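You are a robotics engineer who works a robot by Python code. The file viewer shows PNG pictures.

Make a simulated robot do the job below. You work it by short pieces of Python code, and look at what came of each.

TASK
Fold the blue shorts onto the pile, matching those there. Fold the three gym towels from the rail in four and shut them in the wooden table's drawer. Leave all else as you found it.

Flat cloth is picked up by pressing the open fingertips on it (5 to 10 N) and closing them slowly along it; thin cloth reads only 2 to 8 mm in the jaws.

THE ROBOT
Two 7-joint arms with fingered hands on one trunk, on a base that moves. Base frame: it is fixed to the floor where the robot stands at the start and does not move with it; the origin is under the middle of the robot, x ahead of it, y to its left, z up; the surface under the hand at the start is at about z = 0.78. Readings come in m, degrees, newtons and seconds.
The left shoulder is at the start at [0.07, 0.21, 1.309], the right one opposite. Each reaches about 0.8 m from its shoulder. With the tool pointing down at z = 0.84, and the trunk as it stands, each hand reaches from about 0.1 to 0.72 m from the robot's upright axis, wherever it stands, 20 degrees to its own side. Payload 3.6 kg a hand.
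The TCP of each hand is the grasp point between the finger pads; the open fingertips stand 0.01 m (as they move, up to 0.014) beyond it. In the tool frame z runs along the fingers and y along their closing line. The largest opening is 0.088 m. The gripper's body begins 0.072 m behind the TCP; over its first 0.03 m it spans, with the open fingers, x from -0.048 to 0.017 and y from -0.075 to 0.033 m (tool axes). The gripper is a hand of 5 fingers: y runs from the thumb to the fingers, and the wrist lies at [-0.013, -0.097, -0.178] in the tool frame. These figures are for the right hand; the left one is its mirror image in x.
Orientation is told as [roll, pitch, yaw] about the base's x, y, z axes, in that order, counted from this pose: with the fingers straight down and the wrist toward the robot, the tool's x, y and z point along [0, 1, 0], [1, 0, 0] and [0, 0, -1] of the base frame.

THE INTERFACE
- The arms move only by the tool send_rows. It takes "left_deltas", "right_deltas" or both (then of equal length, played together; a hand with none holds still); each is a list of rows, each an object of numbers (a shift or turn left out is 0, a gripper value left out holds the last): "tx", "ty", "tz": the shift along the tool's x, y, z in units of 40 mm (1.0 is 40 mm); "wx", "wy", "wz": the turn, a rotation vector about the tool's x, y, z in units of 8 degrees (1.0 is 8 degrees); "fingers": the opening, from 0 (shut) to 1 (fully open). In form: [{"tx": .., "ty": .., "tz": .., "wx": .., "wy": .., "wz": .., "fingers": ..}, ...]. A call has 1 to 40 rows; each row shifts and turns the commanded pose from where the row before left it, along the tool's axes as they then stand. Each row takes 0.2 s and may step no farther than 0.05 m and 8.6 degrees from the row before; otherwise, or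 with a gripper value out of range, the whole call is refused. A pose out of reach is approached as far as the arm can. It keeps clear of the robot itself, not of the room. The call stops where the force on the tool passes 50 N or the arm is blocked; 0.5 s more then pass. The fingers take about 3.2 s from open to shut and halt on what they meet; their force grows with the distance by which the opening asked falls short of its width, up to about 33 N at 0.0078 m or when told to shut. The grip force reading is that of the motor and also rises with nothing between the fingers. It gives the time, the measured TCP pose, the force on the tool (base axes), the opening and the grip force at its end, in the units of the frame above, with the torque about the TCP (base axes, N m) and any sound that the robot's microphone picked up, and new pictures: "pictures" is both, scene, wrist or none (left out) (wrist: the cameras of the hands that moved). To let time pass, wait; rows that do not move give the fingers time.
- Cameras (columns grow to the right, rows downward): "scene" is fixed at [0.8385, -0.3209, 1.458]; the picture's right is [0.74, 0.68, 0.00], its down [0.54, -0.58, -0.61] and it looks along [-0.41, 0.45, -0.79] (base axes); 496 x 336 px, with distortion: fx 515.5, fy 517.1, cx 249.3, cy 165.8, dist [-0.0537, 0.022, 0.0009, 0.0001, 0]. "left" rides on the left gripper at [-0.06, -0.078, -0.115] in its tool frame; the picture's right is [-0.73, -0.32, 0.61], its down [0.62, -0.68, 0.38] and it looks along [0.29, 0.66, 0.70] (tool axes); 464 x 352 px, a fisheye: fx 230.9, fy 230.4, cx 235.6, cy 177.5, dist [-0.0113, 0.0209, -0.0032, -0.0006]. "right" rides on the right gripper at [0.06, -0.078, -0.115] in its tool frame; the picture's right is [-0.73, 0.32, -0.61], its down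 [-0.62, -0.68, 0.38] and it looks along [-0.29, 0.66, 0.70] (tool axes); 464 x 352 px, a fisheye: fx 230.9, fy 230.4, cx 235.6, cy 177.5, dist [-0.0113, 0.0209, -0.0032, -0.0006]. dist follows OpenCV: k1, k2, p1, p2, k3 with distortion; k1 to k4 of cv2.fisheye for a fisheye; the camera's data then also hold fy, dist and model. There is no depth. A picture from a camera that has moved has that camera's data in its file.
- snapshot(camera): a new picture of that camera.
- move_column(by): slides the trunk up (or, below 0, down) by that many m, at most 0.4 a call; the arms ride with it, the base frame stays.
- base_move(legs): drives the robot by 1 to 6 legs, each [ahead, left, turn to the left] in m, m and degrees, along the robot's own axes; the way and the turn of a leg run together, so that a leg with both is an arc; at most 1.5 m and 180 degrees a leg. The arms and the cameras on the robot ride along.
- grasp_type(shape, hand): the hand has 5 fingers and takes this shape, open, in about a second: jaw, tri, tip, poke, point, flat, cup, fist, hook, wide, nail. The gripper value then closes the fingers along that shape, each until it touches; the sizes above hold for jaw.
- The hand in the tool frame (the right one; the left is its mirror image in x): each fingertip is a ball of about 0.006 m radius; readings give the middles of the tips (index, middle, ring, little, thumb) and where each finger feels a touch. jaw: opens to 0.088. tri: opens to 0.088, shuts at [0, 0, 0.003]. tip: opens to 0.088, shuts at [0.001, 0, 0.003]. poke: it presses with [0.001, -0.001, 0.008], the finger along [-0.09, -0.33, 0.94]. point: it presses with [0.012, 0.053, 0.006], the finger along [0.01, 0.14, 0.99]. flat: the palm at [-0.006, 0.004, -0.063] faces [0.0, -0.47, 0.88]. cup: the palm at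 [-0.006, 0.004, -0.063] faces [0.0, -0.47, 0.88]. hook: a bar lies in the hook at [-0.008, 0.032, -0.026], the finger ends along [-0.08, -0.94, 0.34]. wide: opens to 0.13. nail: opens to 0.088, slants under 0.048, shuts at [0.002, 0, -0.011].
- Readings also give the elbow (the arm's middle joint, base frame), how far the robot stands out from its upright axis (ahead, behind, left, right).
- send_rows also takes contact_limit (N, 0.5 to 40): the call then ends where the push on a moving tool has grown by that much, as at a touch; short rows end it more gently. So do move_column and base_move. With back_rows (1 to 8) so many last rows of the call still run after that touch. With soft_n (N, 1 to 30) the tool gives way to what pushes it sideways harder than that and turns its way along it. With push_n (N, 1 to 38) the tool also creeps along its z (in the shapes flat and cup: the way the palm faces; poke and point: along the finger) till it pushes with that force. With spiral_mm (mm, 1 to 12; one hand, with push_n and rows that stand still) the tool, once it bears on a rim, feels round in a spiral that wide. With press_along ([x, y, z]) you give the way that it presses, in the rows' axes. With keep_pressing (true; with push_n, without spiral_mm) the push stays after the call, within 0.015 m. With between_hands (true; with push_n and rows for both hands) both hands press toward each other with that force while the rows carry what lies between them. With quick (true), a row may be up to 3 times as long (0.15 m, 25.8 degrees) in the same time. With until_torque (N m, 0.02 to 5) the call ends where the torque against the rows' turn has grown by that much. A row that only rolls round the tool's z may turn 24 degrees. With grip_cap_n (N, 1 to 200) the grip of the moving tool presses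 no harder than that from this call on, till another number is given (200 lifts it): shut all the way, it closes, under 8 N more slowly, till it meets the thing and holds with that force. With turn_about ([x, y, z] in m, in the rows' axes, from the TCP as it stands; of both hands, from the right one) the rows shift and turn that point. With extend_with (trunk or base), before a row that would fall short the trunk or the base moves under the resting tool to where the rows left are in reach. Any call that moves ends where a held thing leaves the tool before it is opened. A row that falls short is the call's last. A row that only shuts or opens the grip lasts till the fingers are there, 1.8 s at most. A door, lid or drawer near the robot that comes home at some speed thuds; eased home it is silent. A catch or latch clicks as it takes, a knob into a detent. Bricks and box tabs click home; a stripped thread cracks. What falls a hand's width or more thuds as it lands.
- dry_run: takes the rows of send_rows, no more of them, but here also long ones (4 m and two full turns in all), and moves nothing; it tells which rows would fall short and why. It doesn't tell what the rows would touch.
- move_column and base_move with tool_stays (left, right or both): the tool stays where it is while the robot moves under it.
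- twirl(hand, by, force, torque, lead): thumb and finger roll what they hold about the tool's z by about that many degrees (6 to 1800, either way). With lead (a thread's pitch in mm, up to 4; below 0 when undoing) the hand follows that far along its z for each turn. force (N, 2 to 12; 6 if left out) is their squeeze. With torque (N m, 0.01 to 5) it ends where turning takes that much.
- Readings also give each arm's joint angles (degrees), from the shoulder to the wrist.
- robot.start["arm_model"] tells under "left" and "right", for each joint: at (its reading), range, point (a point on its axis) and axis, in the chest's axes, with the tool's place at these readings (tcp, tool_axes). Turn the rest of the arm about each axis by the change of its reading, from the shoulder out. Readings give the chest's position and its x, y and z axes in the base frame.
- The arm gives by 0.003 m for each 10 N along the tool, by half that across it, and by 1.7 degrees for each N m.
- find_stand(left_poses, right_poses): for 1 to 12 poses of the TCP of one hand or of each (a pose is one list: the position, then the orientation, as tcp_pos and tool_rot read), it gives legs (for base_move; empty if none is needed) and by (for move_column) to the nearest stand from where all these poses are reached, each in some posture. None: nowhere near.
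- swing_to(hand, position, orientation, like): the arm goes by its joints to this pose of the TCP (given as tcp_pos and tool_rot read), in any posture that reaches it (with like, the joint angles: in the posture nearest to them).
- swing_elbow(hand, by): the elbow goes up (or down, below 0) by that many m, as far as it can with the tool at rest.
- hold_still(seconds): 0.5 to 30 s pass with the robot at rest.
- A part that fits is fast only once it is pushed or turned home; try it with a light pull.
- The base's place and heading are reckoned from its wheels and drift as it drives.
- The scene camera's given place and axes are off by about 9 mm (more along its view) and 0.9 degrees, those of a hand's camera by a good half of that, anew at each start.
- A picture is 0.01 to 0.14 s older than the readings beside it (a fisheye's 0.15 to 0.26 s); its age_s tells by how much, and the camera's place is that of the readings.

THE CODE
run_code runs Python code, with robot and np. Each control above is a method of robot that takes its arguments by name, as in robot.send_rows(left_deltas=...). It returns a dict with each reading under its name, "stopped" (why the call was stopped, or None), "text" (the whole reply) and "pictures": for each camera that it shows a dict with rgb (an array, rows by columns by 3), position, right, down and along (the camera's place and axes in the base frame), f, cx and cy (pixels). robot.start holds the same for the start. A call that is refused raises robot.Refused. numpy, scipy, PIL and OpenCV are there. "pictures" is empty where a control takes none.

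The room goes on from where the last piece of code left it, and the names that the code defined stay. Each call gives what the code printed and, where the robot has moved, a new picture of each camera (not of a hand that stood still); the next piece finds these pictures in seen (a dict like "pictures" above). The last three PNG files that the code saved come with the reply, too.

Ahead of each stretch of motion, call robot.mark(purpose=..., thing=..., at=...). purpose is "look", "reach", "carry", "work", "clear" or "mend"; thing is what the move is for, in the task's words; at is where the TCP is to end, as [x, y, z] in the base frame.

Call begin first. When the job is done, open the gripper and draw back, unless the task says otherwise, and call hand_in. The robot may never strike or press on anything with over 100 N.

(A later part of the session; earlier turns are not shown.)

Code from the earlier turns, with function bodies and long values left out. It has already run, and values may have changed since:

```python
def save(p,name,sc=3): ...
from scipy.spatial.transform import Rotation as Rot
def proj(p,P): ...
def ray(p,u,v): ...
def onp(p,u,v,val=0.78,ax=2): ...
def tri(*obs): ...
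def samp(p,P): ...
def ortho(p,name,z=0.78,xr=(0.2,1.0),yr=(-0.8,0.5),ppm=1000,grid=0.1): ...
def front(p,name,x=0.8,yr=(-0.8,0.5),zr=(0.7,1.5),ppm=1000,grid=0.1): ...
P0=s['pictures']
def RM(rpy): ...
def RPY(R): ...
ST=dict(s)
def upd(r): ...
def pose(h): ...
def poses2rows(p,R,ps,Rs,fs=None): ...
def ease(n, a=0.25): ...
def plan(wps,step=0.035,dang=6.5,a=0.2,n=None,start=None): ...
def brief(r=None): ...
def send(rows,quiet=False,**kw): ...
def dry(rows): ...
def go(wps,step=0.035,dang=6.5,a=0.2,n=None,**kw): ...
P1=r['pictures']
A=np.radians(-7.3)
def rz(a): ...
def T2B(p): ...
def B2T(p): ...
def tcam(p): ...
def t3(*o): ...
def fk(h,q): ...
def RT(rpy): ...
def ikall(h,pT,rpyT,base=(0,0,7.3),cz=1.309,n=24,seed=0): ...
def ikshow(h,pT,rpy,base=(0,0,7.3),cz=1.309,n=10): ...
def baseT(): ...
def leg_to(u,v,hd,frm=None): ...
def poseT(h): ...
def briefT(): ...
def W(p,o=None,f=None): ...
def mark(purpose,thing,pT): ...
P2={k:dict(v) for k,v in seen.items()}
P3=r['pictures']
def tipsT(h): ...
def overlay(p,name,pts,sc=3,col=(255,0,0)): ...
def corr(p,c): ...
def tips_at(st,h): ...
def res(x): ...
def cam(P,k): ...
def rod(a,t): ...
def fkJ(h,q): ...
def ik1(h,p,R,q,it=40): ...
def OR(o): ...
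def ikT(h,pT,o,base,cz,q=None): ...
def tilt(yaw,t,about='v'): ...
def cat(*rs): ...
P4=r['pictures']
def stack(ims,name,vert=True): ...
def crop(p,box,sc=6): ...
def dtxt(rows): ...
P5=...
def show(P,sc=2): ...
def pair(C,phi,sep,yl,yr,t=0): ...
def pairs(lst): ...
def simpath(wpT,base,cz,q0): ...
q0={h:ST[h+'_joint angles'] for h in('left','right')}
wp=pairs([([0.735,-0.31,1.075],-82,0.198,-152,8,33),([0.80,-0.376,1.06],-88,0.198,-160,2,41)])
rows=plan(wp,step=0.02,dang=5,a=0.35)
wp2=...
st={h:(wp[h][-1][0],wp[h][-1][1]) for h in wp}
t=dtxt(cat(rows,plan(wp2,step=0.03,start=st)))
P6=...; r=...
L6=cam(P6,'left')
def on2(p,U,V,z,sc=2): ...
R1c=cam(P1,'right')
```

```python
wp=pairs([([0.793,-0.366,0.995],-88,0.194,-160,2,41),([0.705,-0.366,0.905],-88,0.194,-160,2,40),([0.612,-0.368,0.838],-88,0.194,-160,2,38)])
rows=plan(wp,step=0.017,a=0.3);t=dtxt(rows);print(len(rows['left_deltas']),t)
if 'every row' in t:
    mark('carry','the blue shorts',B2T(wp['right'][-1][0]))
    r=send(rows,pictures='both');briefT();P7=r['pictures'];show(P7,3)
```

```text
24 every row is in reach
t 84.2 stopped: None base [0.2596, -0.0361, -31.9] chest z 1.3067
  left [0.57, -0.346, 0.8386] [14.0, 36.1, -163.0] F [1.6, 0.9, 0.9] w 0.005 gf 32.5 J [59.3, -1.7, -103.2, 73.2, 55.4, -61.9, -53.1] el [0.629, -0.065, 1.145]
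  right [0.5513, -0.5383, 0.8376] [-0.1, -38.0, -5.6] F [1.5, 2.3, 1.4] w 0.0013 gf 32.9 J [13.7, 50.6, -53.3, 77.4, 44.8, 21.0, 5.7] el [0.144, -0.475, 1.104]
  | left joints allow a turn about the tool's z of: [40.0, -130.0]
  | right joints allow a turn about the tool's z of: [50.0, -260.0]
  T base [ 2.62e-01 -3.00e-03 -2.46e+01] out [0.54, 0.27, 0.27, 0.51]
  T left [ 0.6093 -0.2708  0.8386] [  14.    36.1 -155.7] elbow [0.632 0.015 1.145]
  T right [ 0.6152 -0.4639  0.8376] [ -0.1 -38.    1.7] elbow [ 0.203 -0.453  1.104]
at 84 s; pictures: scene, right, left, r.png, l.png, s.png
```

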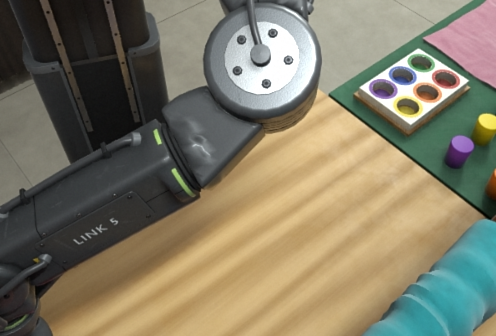

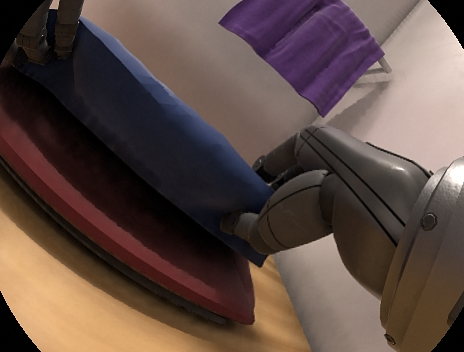

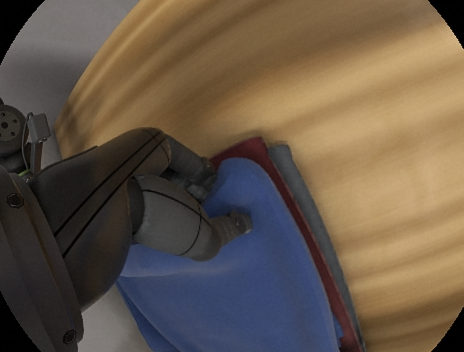

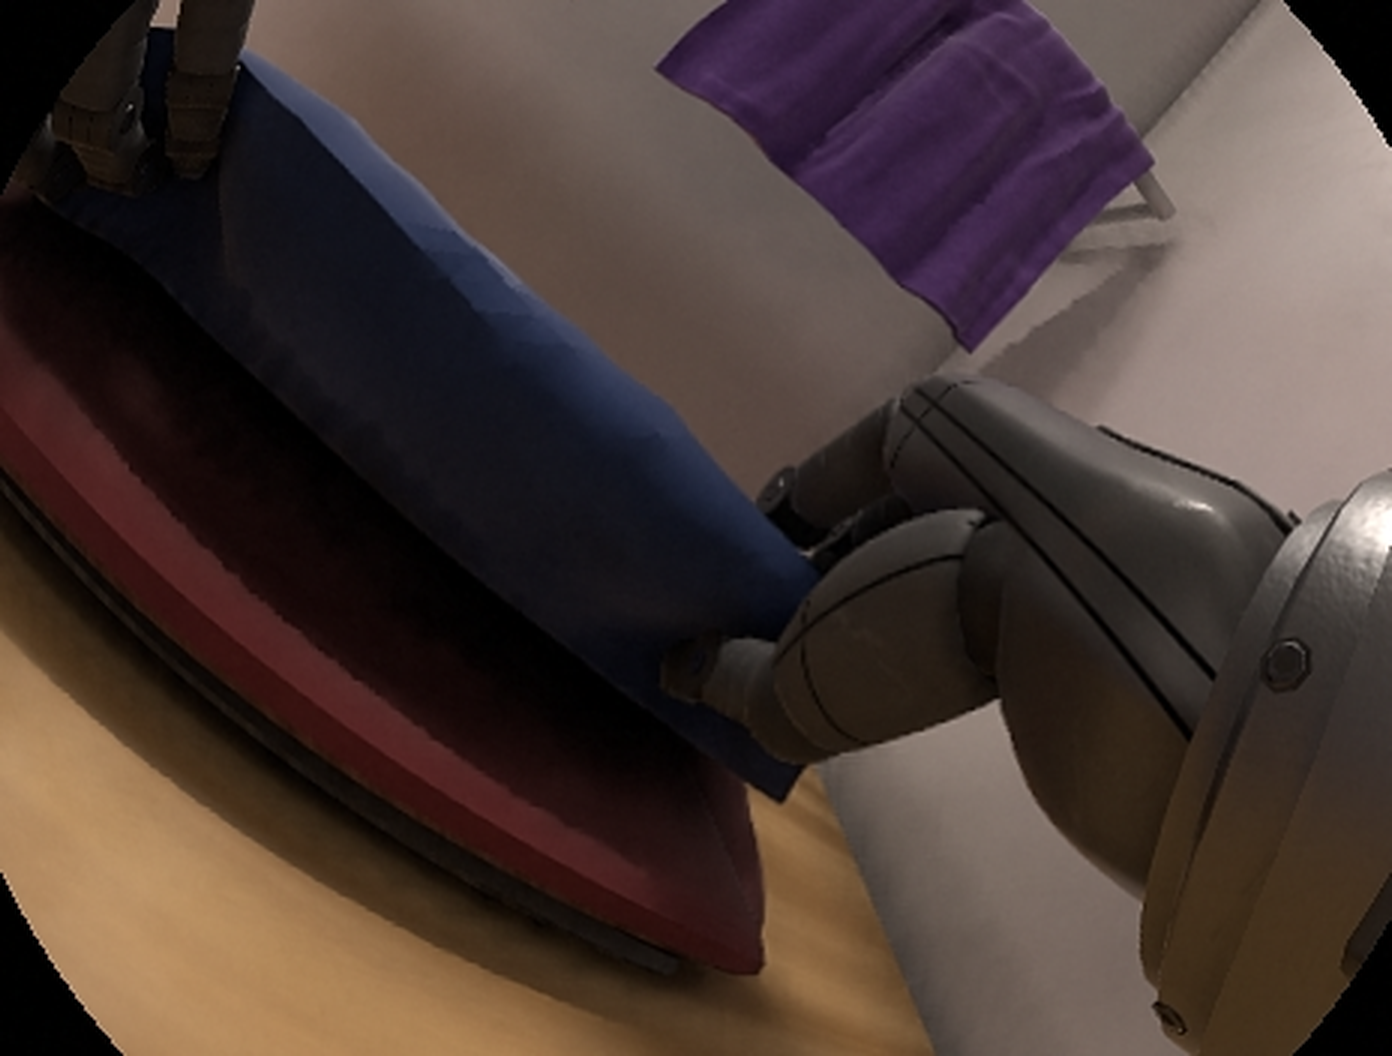

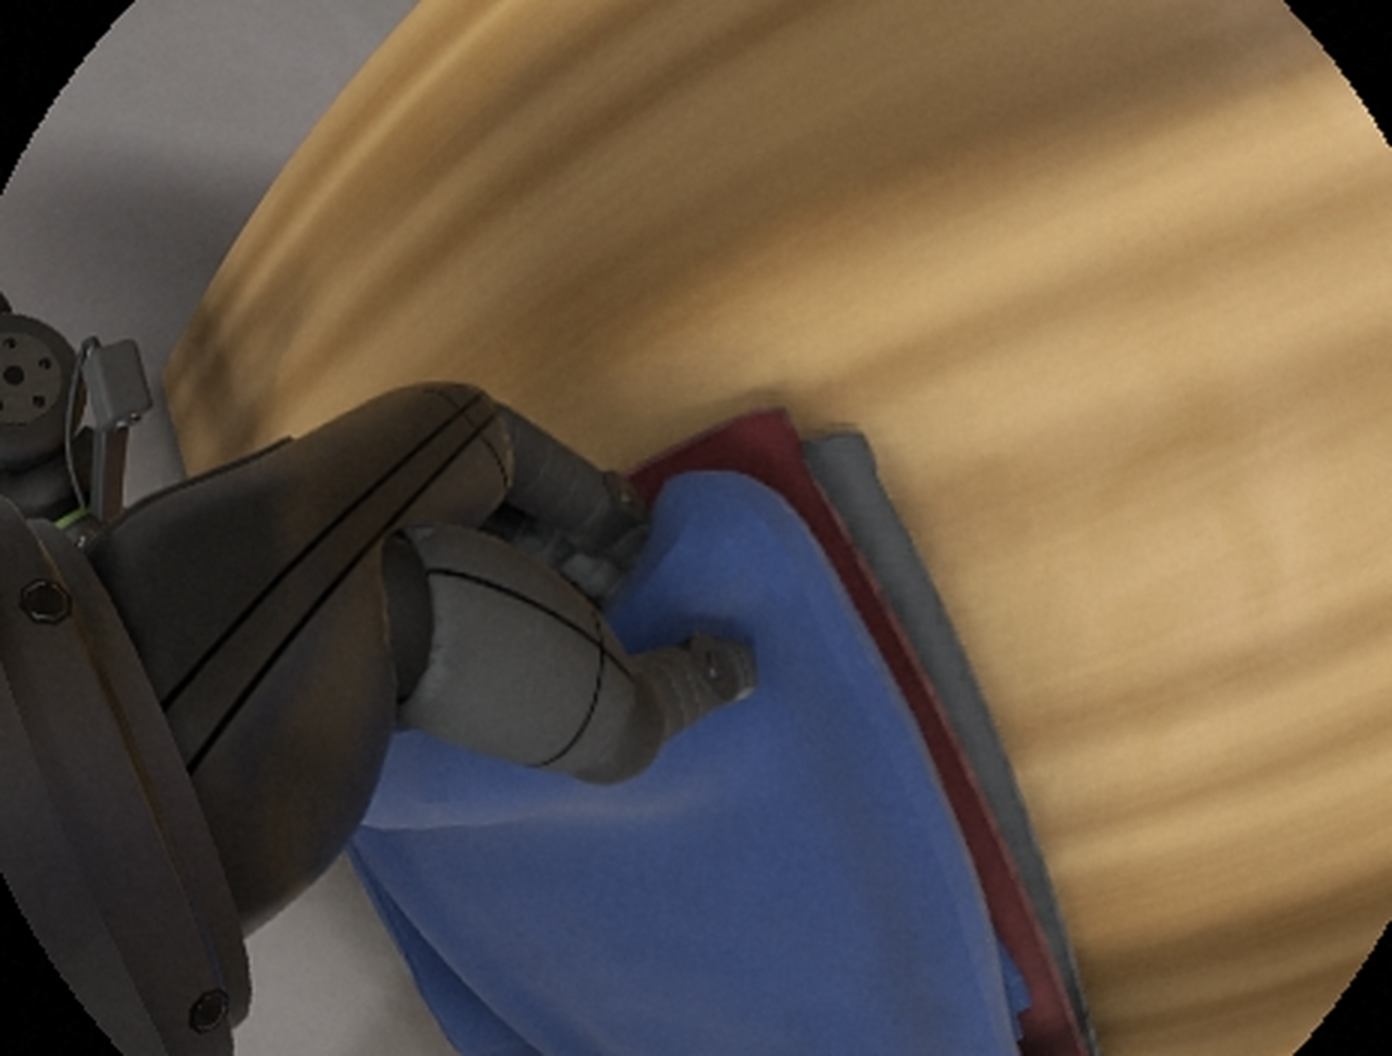

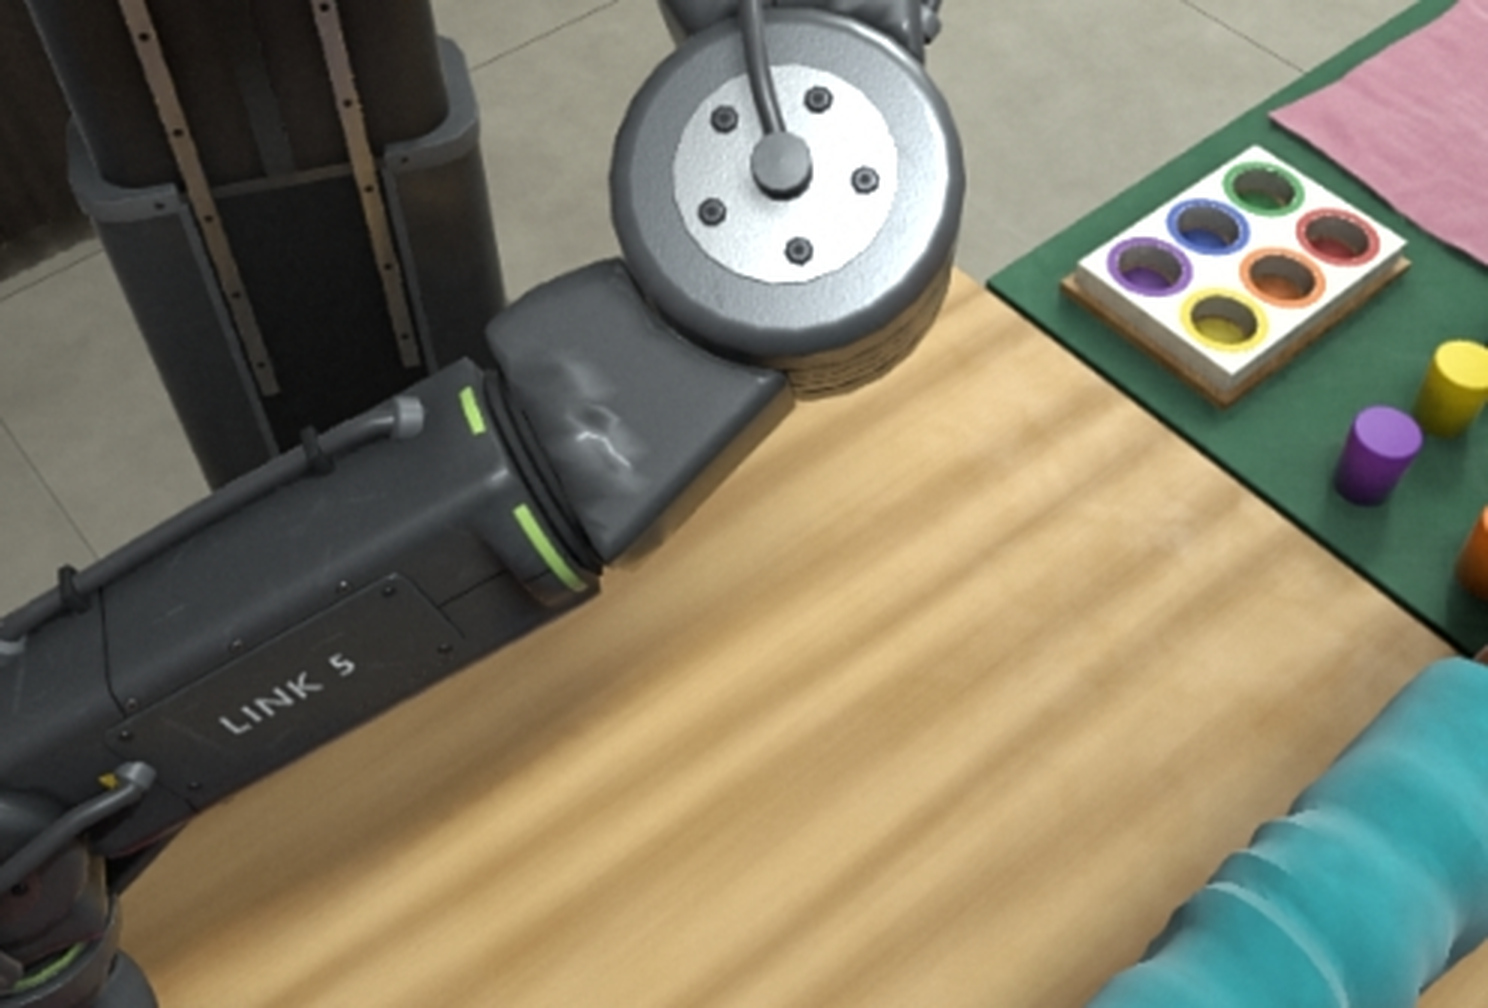

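```python
mark('clear','the blue shorts',[0.56,-0.465,1.02])
def Tl(yaw,t): return tilt(yaw,t)
rows=plan({'left':[W([0.606,-0.271,0.843],None,0.5),W([0.55,-0.271,0.862],Tl(-156,37),0.55),W([0.545,-0.25,0.93],Tl(-120,30),0.6),W([0.60,-0.24,1.03],Tl(-45,30),0.6)],
           'right':[W([0.612,-0.464,0.843],None,0.34),W([0.556,-0.464,0.862],Tl(2,37),0.38),W([0.56,-0.46,0.93],Tl(0,30),0.41),W([0.62,-0.45,1.04],Tl(0,25),0.41)]},step=0.018,dang=7.5,a=0.15)
rows=cat({'left_deltas':[{'fingers':0.4}],'right_deltas':[{'fingers':0.27}]},rows);t=dtxt(rows);print(len(rows['left_deltas']),t)
if 'every row' in t:
    r=send(rows,pictures='both');briefT();P8=r['pictures'];show(P8,3)
```

```text
22 left hand would fall short: row 21, 22 (row 21: the arm would meet the robot's body; short by 0.008 m and 5.0 degrees; the last pose is in reach with the trunk moved by 0.05 m; with extend_with the robot looks for a place from which the rows are in reach)
at 84 s; pictures: scene
```

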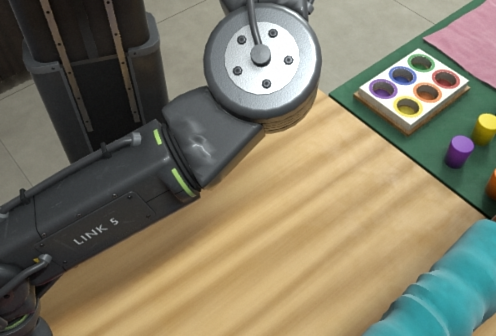

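```python
rows=plan({'left':[W([0.606,-0.271,0.843],None,0.5),W([0.55,-0.271,0.862],Tl(-156,37),0.55),W([0.545,-0.25,0.93],Tl(-125,30),0.6),W([0.60,-0.2,1.03],Tl(-70,28),0.6)],
           'right':[W([0.612,-0.464,0.843],None,0.34),W([0.556,-0.464,0.862],Tl(2,37),0.38),W([0.56,-0.46,0.93],Tl(0,30),0.41),W([0.62,-0.44,1.04],Tl(0,22),0.41)]},step=0.018,dang=7.5,a=0.15)
rows=cat({'left_deltas':[{'fingers':0.4}],'right_deltas':[{'fingers':0.27}]},rows);t=dtxt(rows);print(len(rows['left_deltas']),t)
if 'every row' in t:
    r=send(rows,pictures='both');briefT();P8=r['pictures'];save(P8['right'],'r.png');save(P8['left'],'l.png')
    ortho(cam(P8,'right'),'o.png',z=0.815,xr=(0.45,0.95),yr=(-0.65,-0.1),ppm=1800,grid=0.05)
```

```text
19 every row is in reach
t 92.3 stopped: None base [0.2596, -0.0361, -31.9] chest z 1.3063
  left [0.571, -0.2735, 1.0297] [26.2, -9.1, -79.3] F [0.2, 1.5, 0.5] w 0.0515 gf 0.0 J [100.5, 6.0, -126.6, 130.7, 23.1, -80.9, 92.1] el [0.692, -0.05, 1.346]
  right [0.5596, -0.5139, 1.0399] [-0.1, -22.1, -7.2] F [-0.1, 0.9, 0.2] w 0.0521 gf 0.0 J [3.4, 48.4, -8.3, 120.3, 46.8, -48.0, 4.8] el [0.119, -0.464, 1.102]
  | left joints allow a turn about the tool's z of: [70.0, 0.0]
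  | right joints allow a turn about the tool's z of: [50.0, -210.0]
  T base [ 2.62e-01 -3.00e-03 -2.46e+01] out [0.56, 0.27, 0.3, 0.52]
  T left [ 0.6011 -0.1987  1.0297] [ 26.2  -9.1 -72. ] elbow [0.693 0.038 1.346]
  T right [ 0.6204 -0.4386  1.0399] [ -0.1 -22.1   0.1] elbow [ 0.177 -0.445  1.102]
at 92 s; pictures: scene, right, left, r.png, l.png, o.png
```

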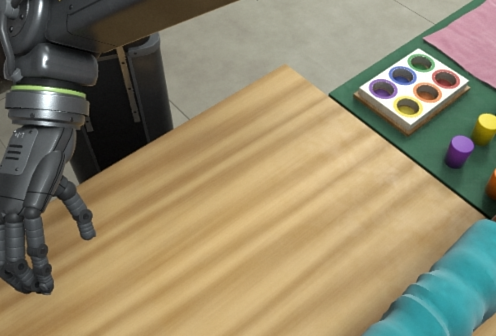

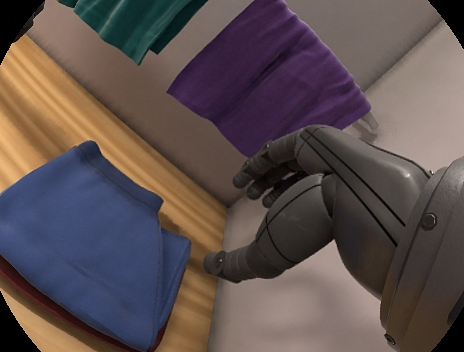

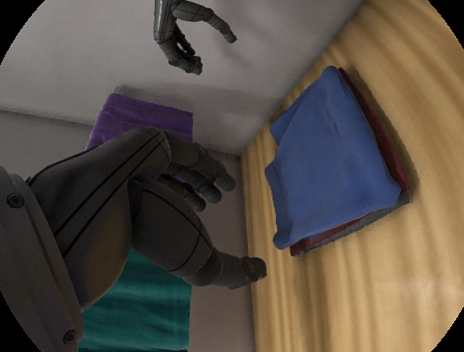

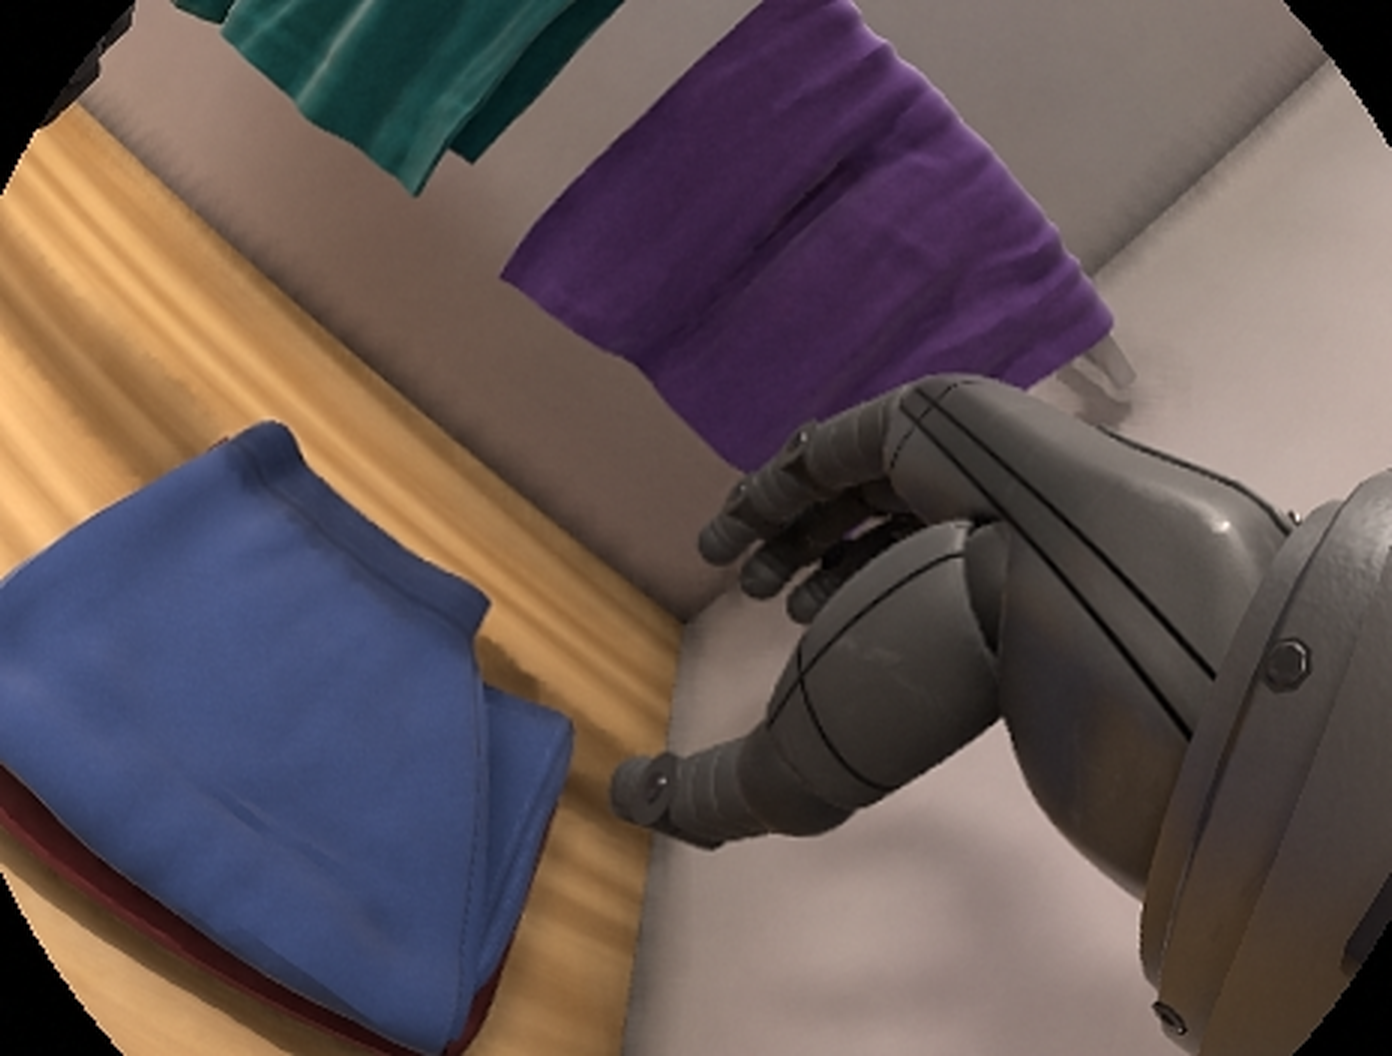

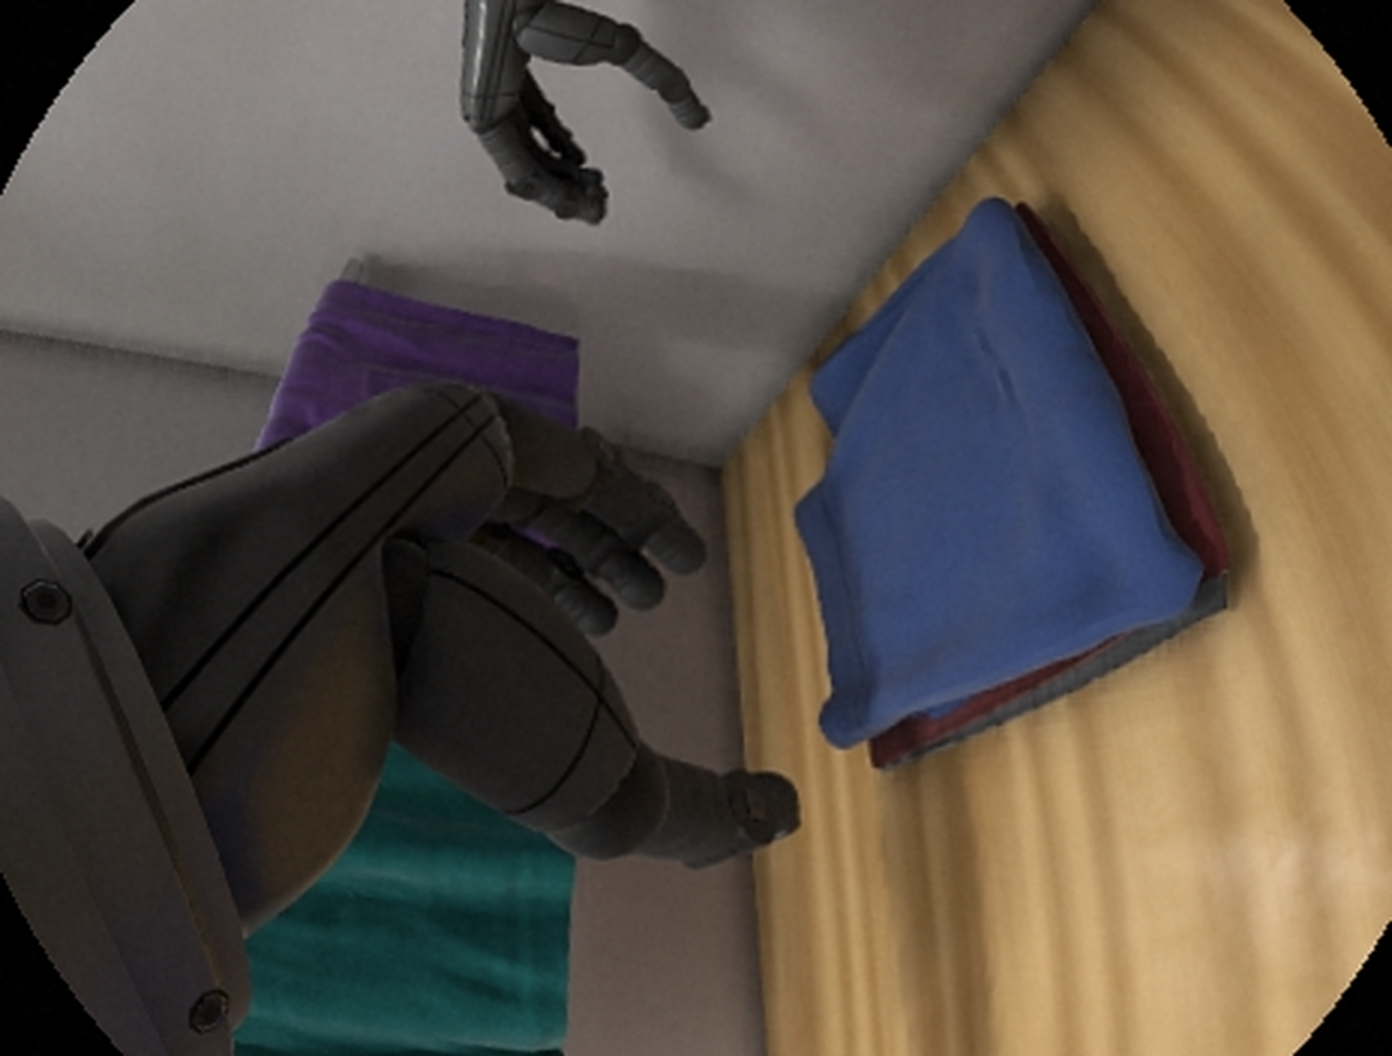

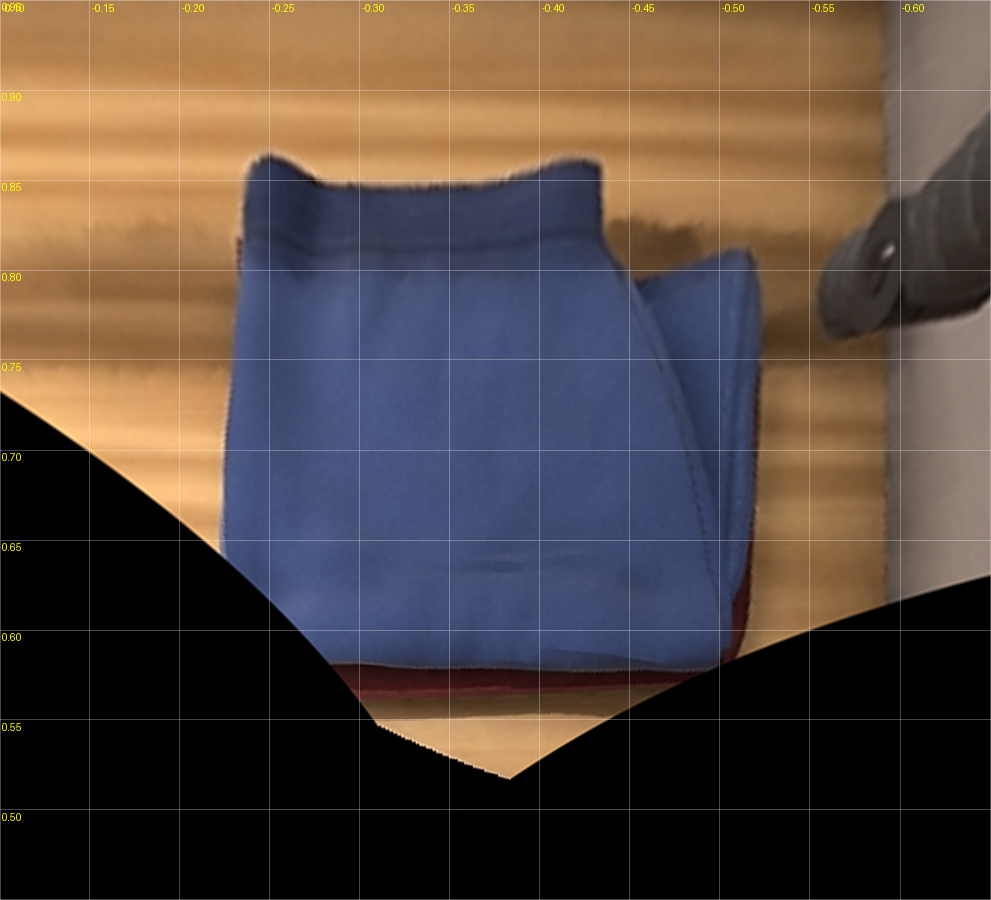

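```python
C={n:{k:cam(P,k) for k in P} for n,P in dict(p0=P0,p1=P1,p2=P2,p3=P3,p4=P4,p5=P5,p6=P6,p7=P7,p8=P8).items()}
def o(n,k,U,V,sc): return (C[n][k],U/sc-.5,V/sc-.5)
obs=[o('p1','left',870,168,3),o('p4','right',792,172,2),o('p7','right',1155,195,3),o('p8','right',1110,360,3),o('p2','left',266,67,1),o('p4','left',256,33,2),o('p0','scene',1330,905,3)]
Aq=[];bq=[]
for p,u,v in obs:
    D=ray(p,u,v)[[0,2]];D/=np.linalg.norm(D);nrm=np.array([-D[1],D[0]]);Aq.append(nrm);bq.append(nrm@p['position'][[0,2]])
X=np.linalg.lstsq(np.array(Aq),np.array(bq),rcond=None)[0];print('rail u,z',X,(np.array(Aq)@X-bq).round(4))
print('purple front L',tri(o('p0','right',1177,334,3),o('p1','right',624,230,3),o('p1','left',1270,142,3),o('p8','right',499,276,3),o('p7','right',654,68,3)))
print('purple back L',tri(o('p0','right',1203,300,3),o('p1','left',1235,126,3),o('p6','left',502,570,2)))
print('purple front R',tri(o('p7','right',970,353,3),o('p8','left',579,340,3)))
print('teal front R',tri(o('p0','right',1128,246,3),o('p1','right',557,164,3),o('p1','left',1226,181,3),o('p8','right',417,197,3)))
print('teal back R',tri(o('p1','right',597,139,3),o('p8','right',472,163,3)))
print('teal front L',tri(o('p1','left',1059,335,3),o('p4','right',541,104,2)))
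print('orange front R',tri(o('p1','left',1004,377,3),o('p4','right',508,72,2)))
a=front(C['p8']['right'],None,x=0.85,yr=(-0.65,-0.1),zr=(0.95,1.3),ppm=2000,grid=0.05);b=front(C['p2']['left'],None,x=0.85,yr=(-0.3,0.35),zr=(0.95,1.3),ppm=2000,grid=0.05);stack([a,b],'f.png')
def p6(p,R): return [float(x) for x in np.r_[T2B(p),RPY(rz(A)@R)]]
for yl in(0,-15):
    f=robot.find_stand(left_poses=[p6([0.86,-0.35,1.2],tilt(yl,45)),p6([0.80,-0.35,1.27],tilt(yl,45))],right_poses=[p6([0.86,-0.505,1.2],tilt(0,45)),p6([0.80,-0.505,1.27],tilt(0,45))]);print(f['text'])
```

```text
rail u,z [0.85764104 1.1993173 ] [-0.0031  0.0004  0.0007  0.0003 -0.0004  0.0025  0.001 ]
purple front L (array([ 0.8425, -0.3164,  0.9962]), [0.001, 0.0009, 0.0012, 0.001, 0.0018])
purple back L (array([ 0.8708, -0.3158,  1.0261]), [0.0009, 0.0011, 0.0003])
purple front R (array([ 0.8453, -0.552 ,  1.0044]), [0.0003, 0.0003])
teal front R (array([ 0.8507, -0.2483,  0.9986]), [0.002, 0.0014, 0.0016, 0.002])
teal back R (array([ 0.8988, -0.2486,  1.0198]), [0.0001, 0.0001])
teal front L (array([ 0.8362, -0.0106,  1.0004]), [0.0004, 0.0004])
orange front R (array([0.8394, 0.0488, 1.0033]), [0.0005, 0.0005])
legs: [[0.075, -0.15, 0.0]]
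by: 0.0
legs: [[0.075, -0.15, 0.0]]
by: 0.0
at 92 s; pictures: scene, f.png
```

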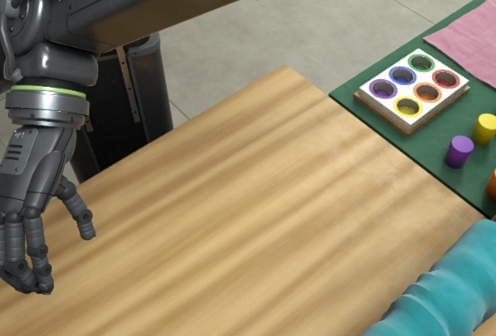

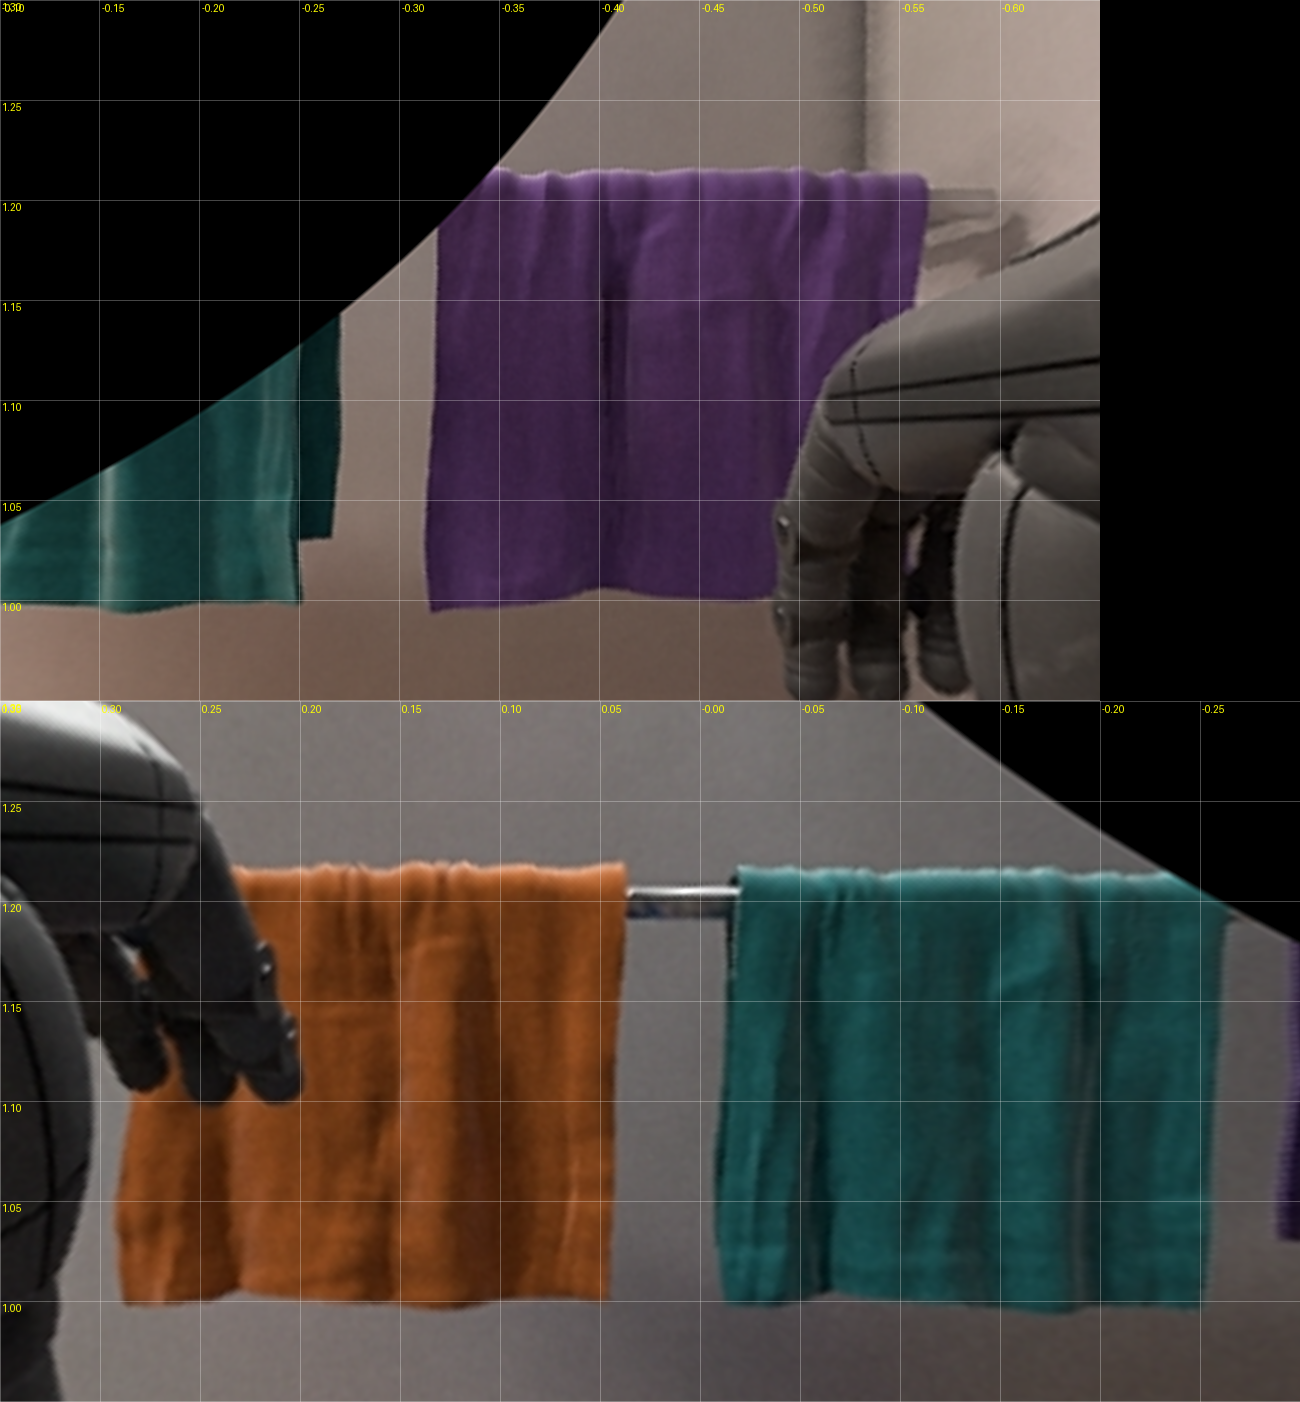

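```python
RAIL=np.array([0.858,0,1.199])
def railR(t,yaw=0,beta=0): return tilt(yaw,t)@Rot.from_euler('y',beta,degrees=True).as_matrix()
print(railR(55,0,-15).round(2))
def hyp_start(base):
    b=baseT();out={}
    Rr=rz(np.radians(base[2]-b[2]))
    for h in('left','right'):
        p,R=pose(h);pT=B2T(p);q=Rr@(pT-[b[0],b[1],0])+[base[0],base[1],0];out[h]=(T2B(q),Rr@R)
    return out
def railwp(v,R,back=0.05,f=None): return W(RAIL+[0,v,0]-back*R[:,2],R,f)
for b in[tuple(baseT()),(0.24,-0.07,-22),(0.2,-0.11,-15),(0.17,-0.14,-10)]:
  for yaw,beta in((0,0),(-8,-12),(-12,-22)):
    RL=railR(55,yaw,beta);RR=railR(55)
    wp={'left':[W([0.70,-0.28,1.17],Tl(-35,42)),railwp(-0.35,RL,0.06),railwp(-0.35,RL,0)],'right':[W([0.70,-0.48,1.17],Tl(0,42)),railwp(-0.515,RR,0.06),railwp(-0.515,RR,0)]}
    print(np.round(b,2),yaw,beta,dtxt(plan(wp,start=hyp_start(b)))[:210])
```

```text
[[ 0.21  0.57  0.79]
 [ 0.97  0.   -0.26]
 [-0.15  0.82 -0.55]]
[  0.26  -0.   -24.6 ] 0 0 left hand would fall short: row 9, 10, 11, 12, 13 (row 9: the arm would meet the robot's body; short by 0.016 m and 4.0 degrees; the last pose is in reach with the trunk moved by -0.05 m; with extend_with the r
[  0.26  -0.   -24.6 ] -8 -12 every row is in reach
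[  0.26  -0.   -24.6 ] -12 -22 every row is in reach
[  0.24  -0.07 -22.  ] 0 0 left hand would fall short: row 11, 12, 13 (row 11: the arm would meet the robot's body; short by 0.017 m and 4.0 degrees; another posture of the arm reaches the last pose; with extend_with the robot looks for 
[  0.24  -0.07 -22.  ] -8 -12 every row is in reach
[  0.24  -0.07 -22.  ] -12 -22 every row is in reach
[  0.2   -0.11 -15.  ] 0 0 every row is in reach
[  0.2   -0.11 -15.  ] -8 -12 every row is in reach
[  0.2   -0.11 -15.  ] -12 -22 every row is in reach
[  0.17  -0.14 -10.  ] 0 0 every row is in reach
[  0.17  -0.14 -10.  ] -8 -12 every row is in reach
[  0.17  -0.14 -10.  ] -12 -22 every row is in reach
at 92 s; pictures: scene
```

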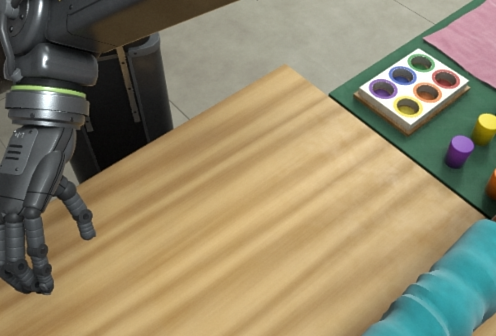

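```python
RL=railR(55,-8,-12);RR=railR(55,0,-8)
wp={'left':[W([0.70,-0.28,1.17],Tl(-35,42)),railwp(-0.347,RL,0.055,0.62)],'right':[W([0.70,-0.47,1.17],Tl(0,42)),railwp(-0.52,RR,0.055,0.42)]}
rows=plan(wp,step=0.028);t=dtxt(rows);print(t)
def rodpts(v0,v1): return [RAIL+[0,v,0] for v in np.arange(v0,v1,0.01)]
if 'every row' in t:
    mark('reach','the purple gym towel',RAIL+[0,-0.52,0])
    r=send(rows,pictures='both');briefT();P9=r['pictures']
    overlay(cam(P9,'right'),'r.png',rodpts(-0.6,-0.2));overlay(cam(P9,'left'),'l.png',rodpts(-0.6,-0.2))
```

```text
every row is in reach
t 95.6 stopped: None base [0.2596, -0.0361, -31.9] chest z 1.3074
  left [0.7662, -0.436, 1.2313] [-0.7, -54.2, -20.9] F [0.0, 3.4, 1.4] w 0.0528 gf 0.0 J [121.2, -15.3, -137.5, 85.3, 39.4, -81.4, 134.2] el [0.596, -0.118, 1.44]
  right [0.7427, -0.6122, 1.2297] [-7.7, -54.9, -7.5] F [-0.3, 1.7, 1.0] w 0.0535 gf 0.2 J [41.6, 30.2, -16.9, 88.9, 44.7, -28.7, -8.5] el [0.296, -0.482, 1.125]
  | left joints allow a turn about the tool's z of: [90.0, 0.0]
  | right joints allow a turn about the tool's z of: [50.0, -170.0]
  T base [ 2.62e-01 -3.00e-03 -2.46e+01] out [0.75, 0.27, 0.27, 0.43]
  T left [ 0.8154 -0.3351  1.2313] [ -0.7 -54.2 -13.6] elbow [ 0.606 -0.041  1.44 ]
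  T right [ 0.8145 -0.5129  1.2297] [ -7.7 -54.9  -0.2] elbow [ 0.355 -0.44   1.125]
at 96 s; pictures: scene, right, left, r.png, l.png
```

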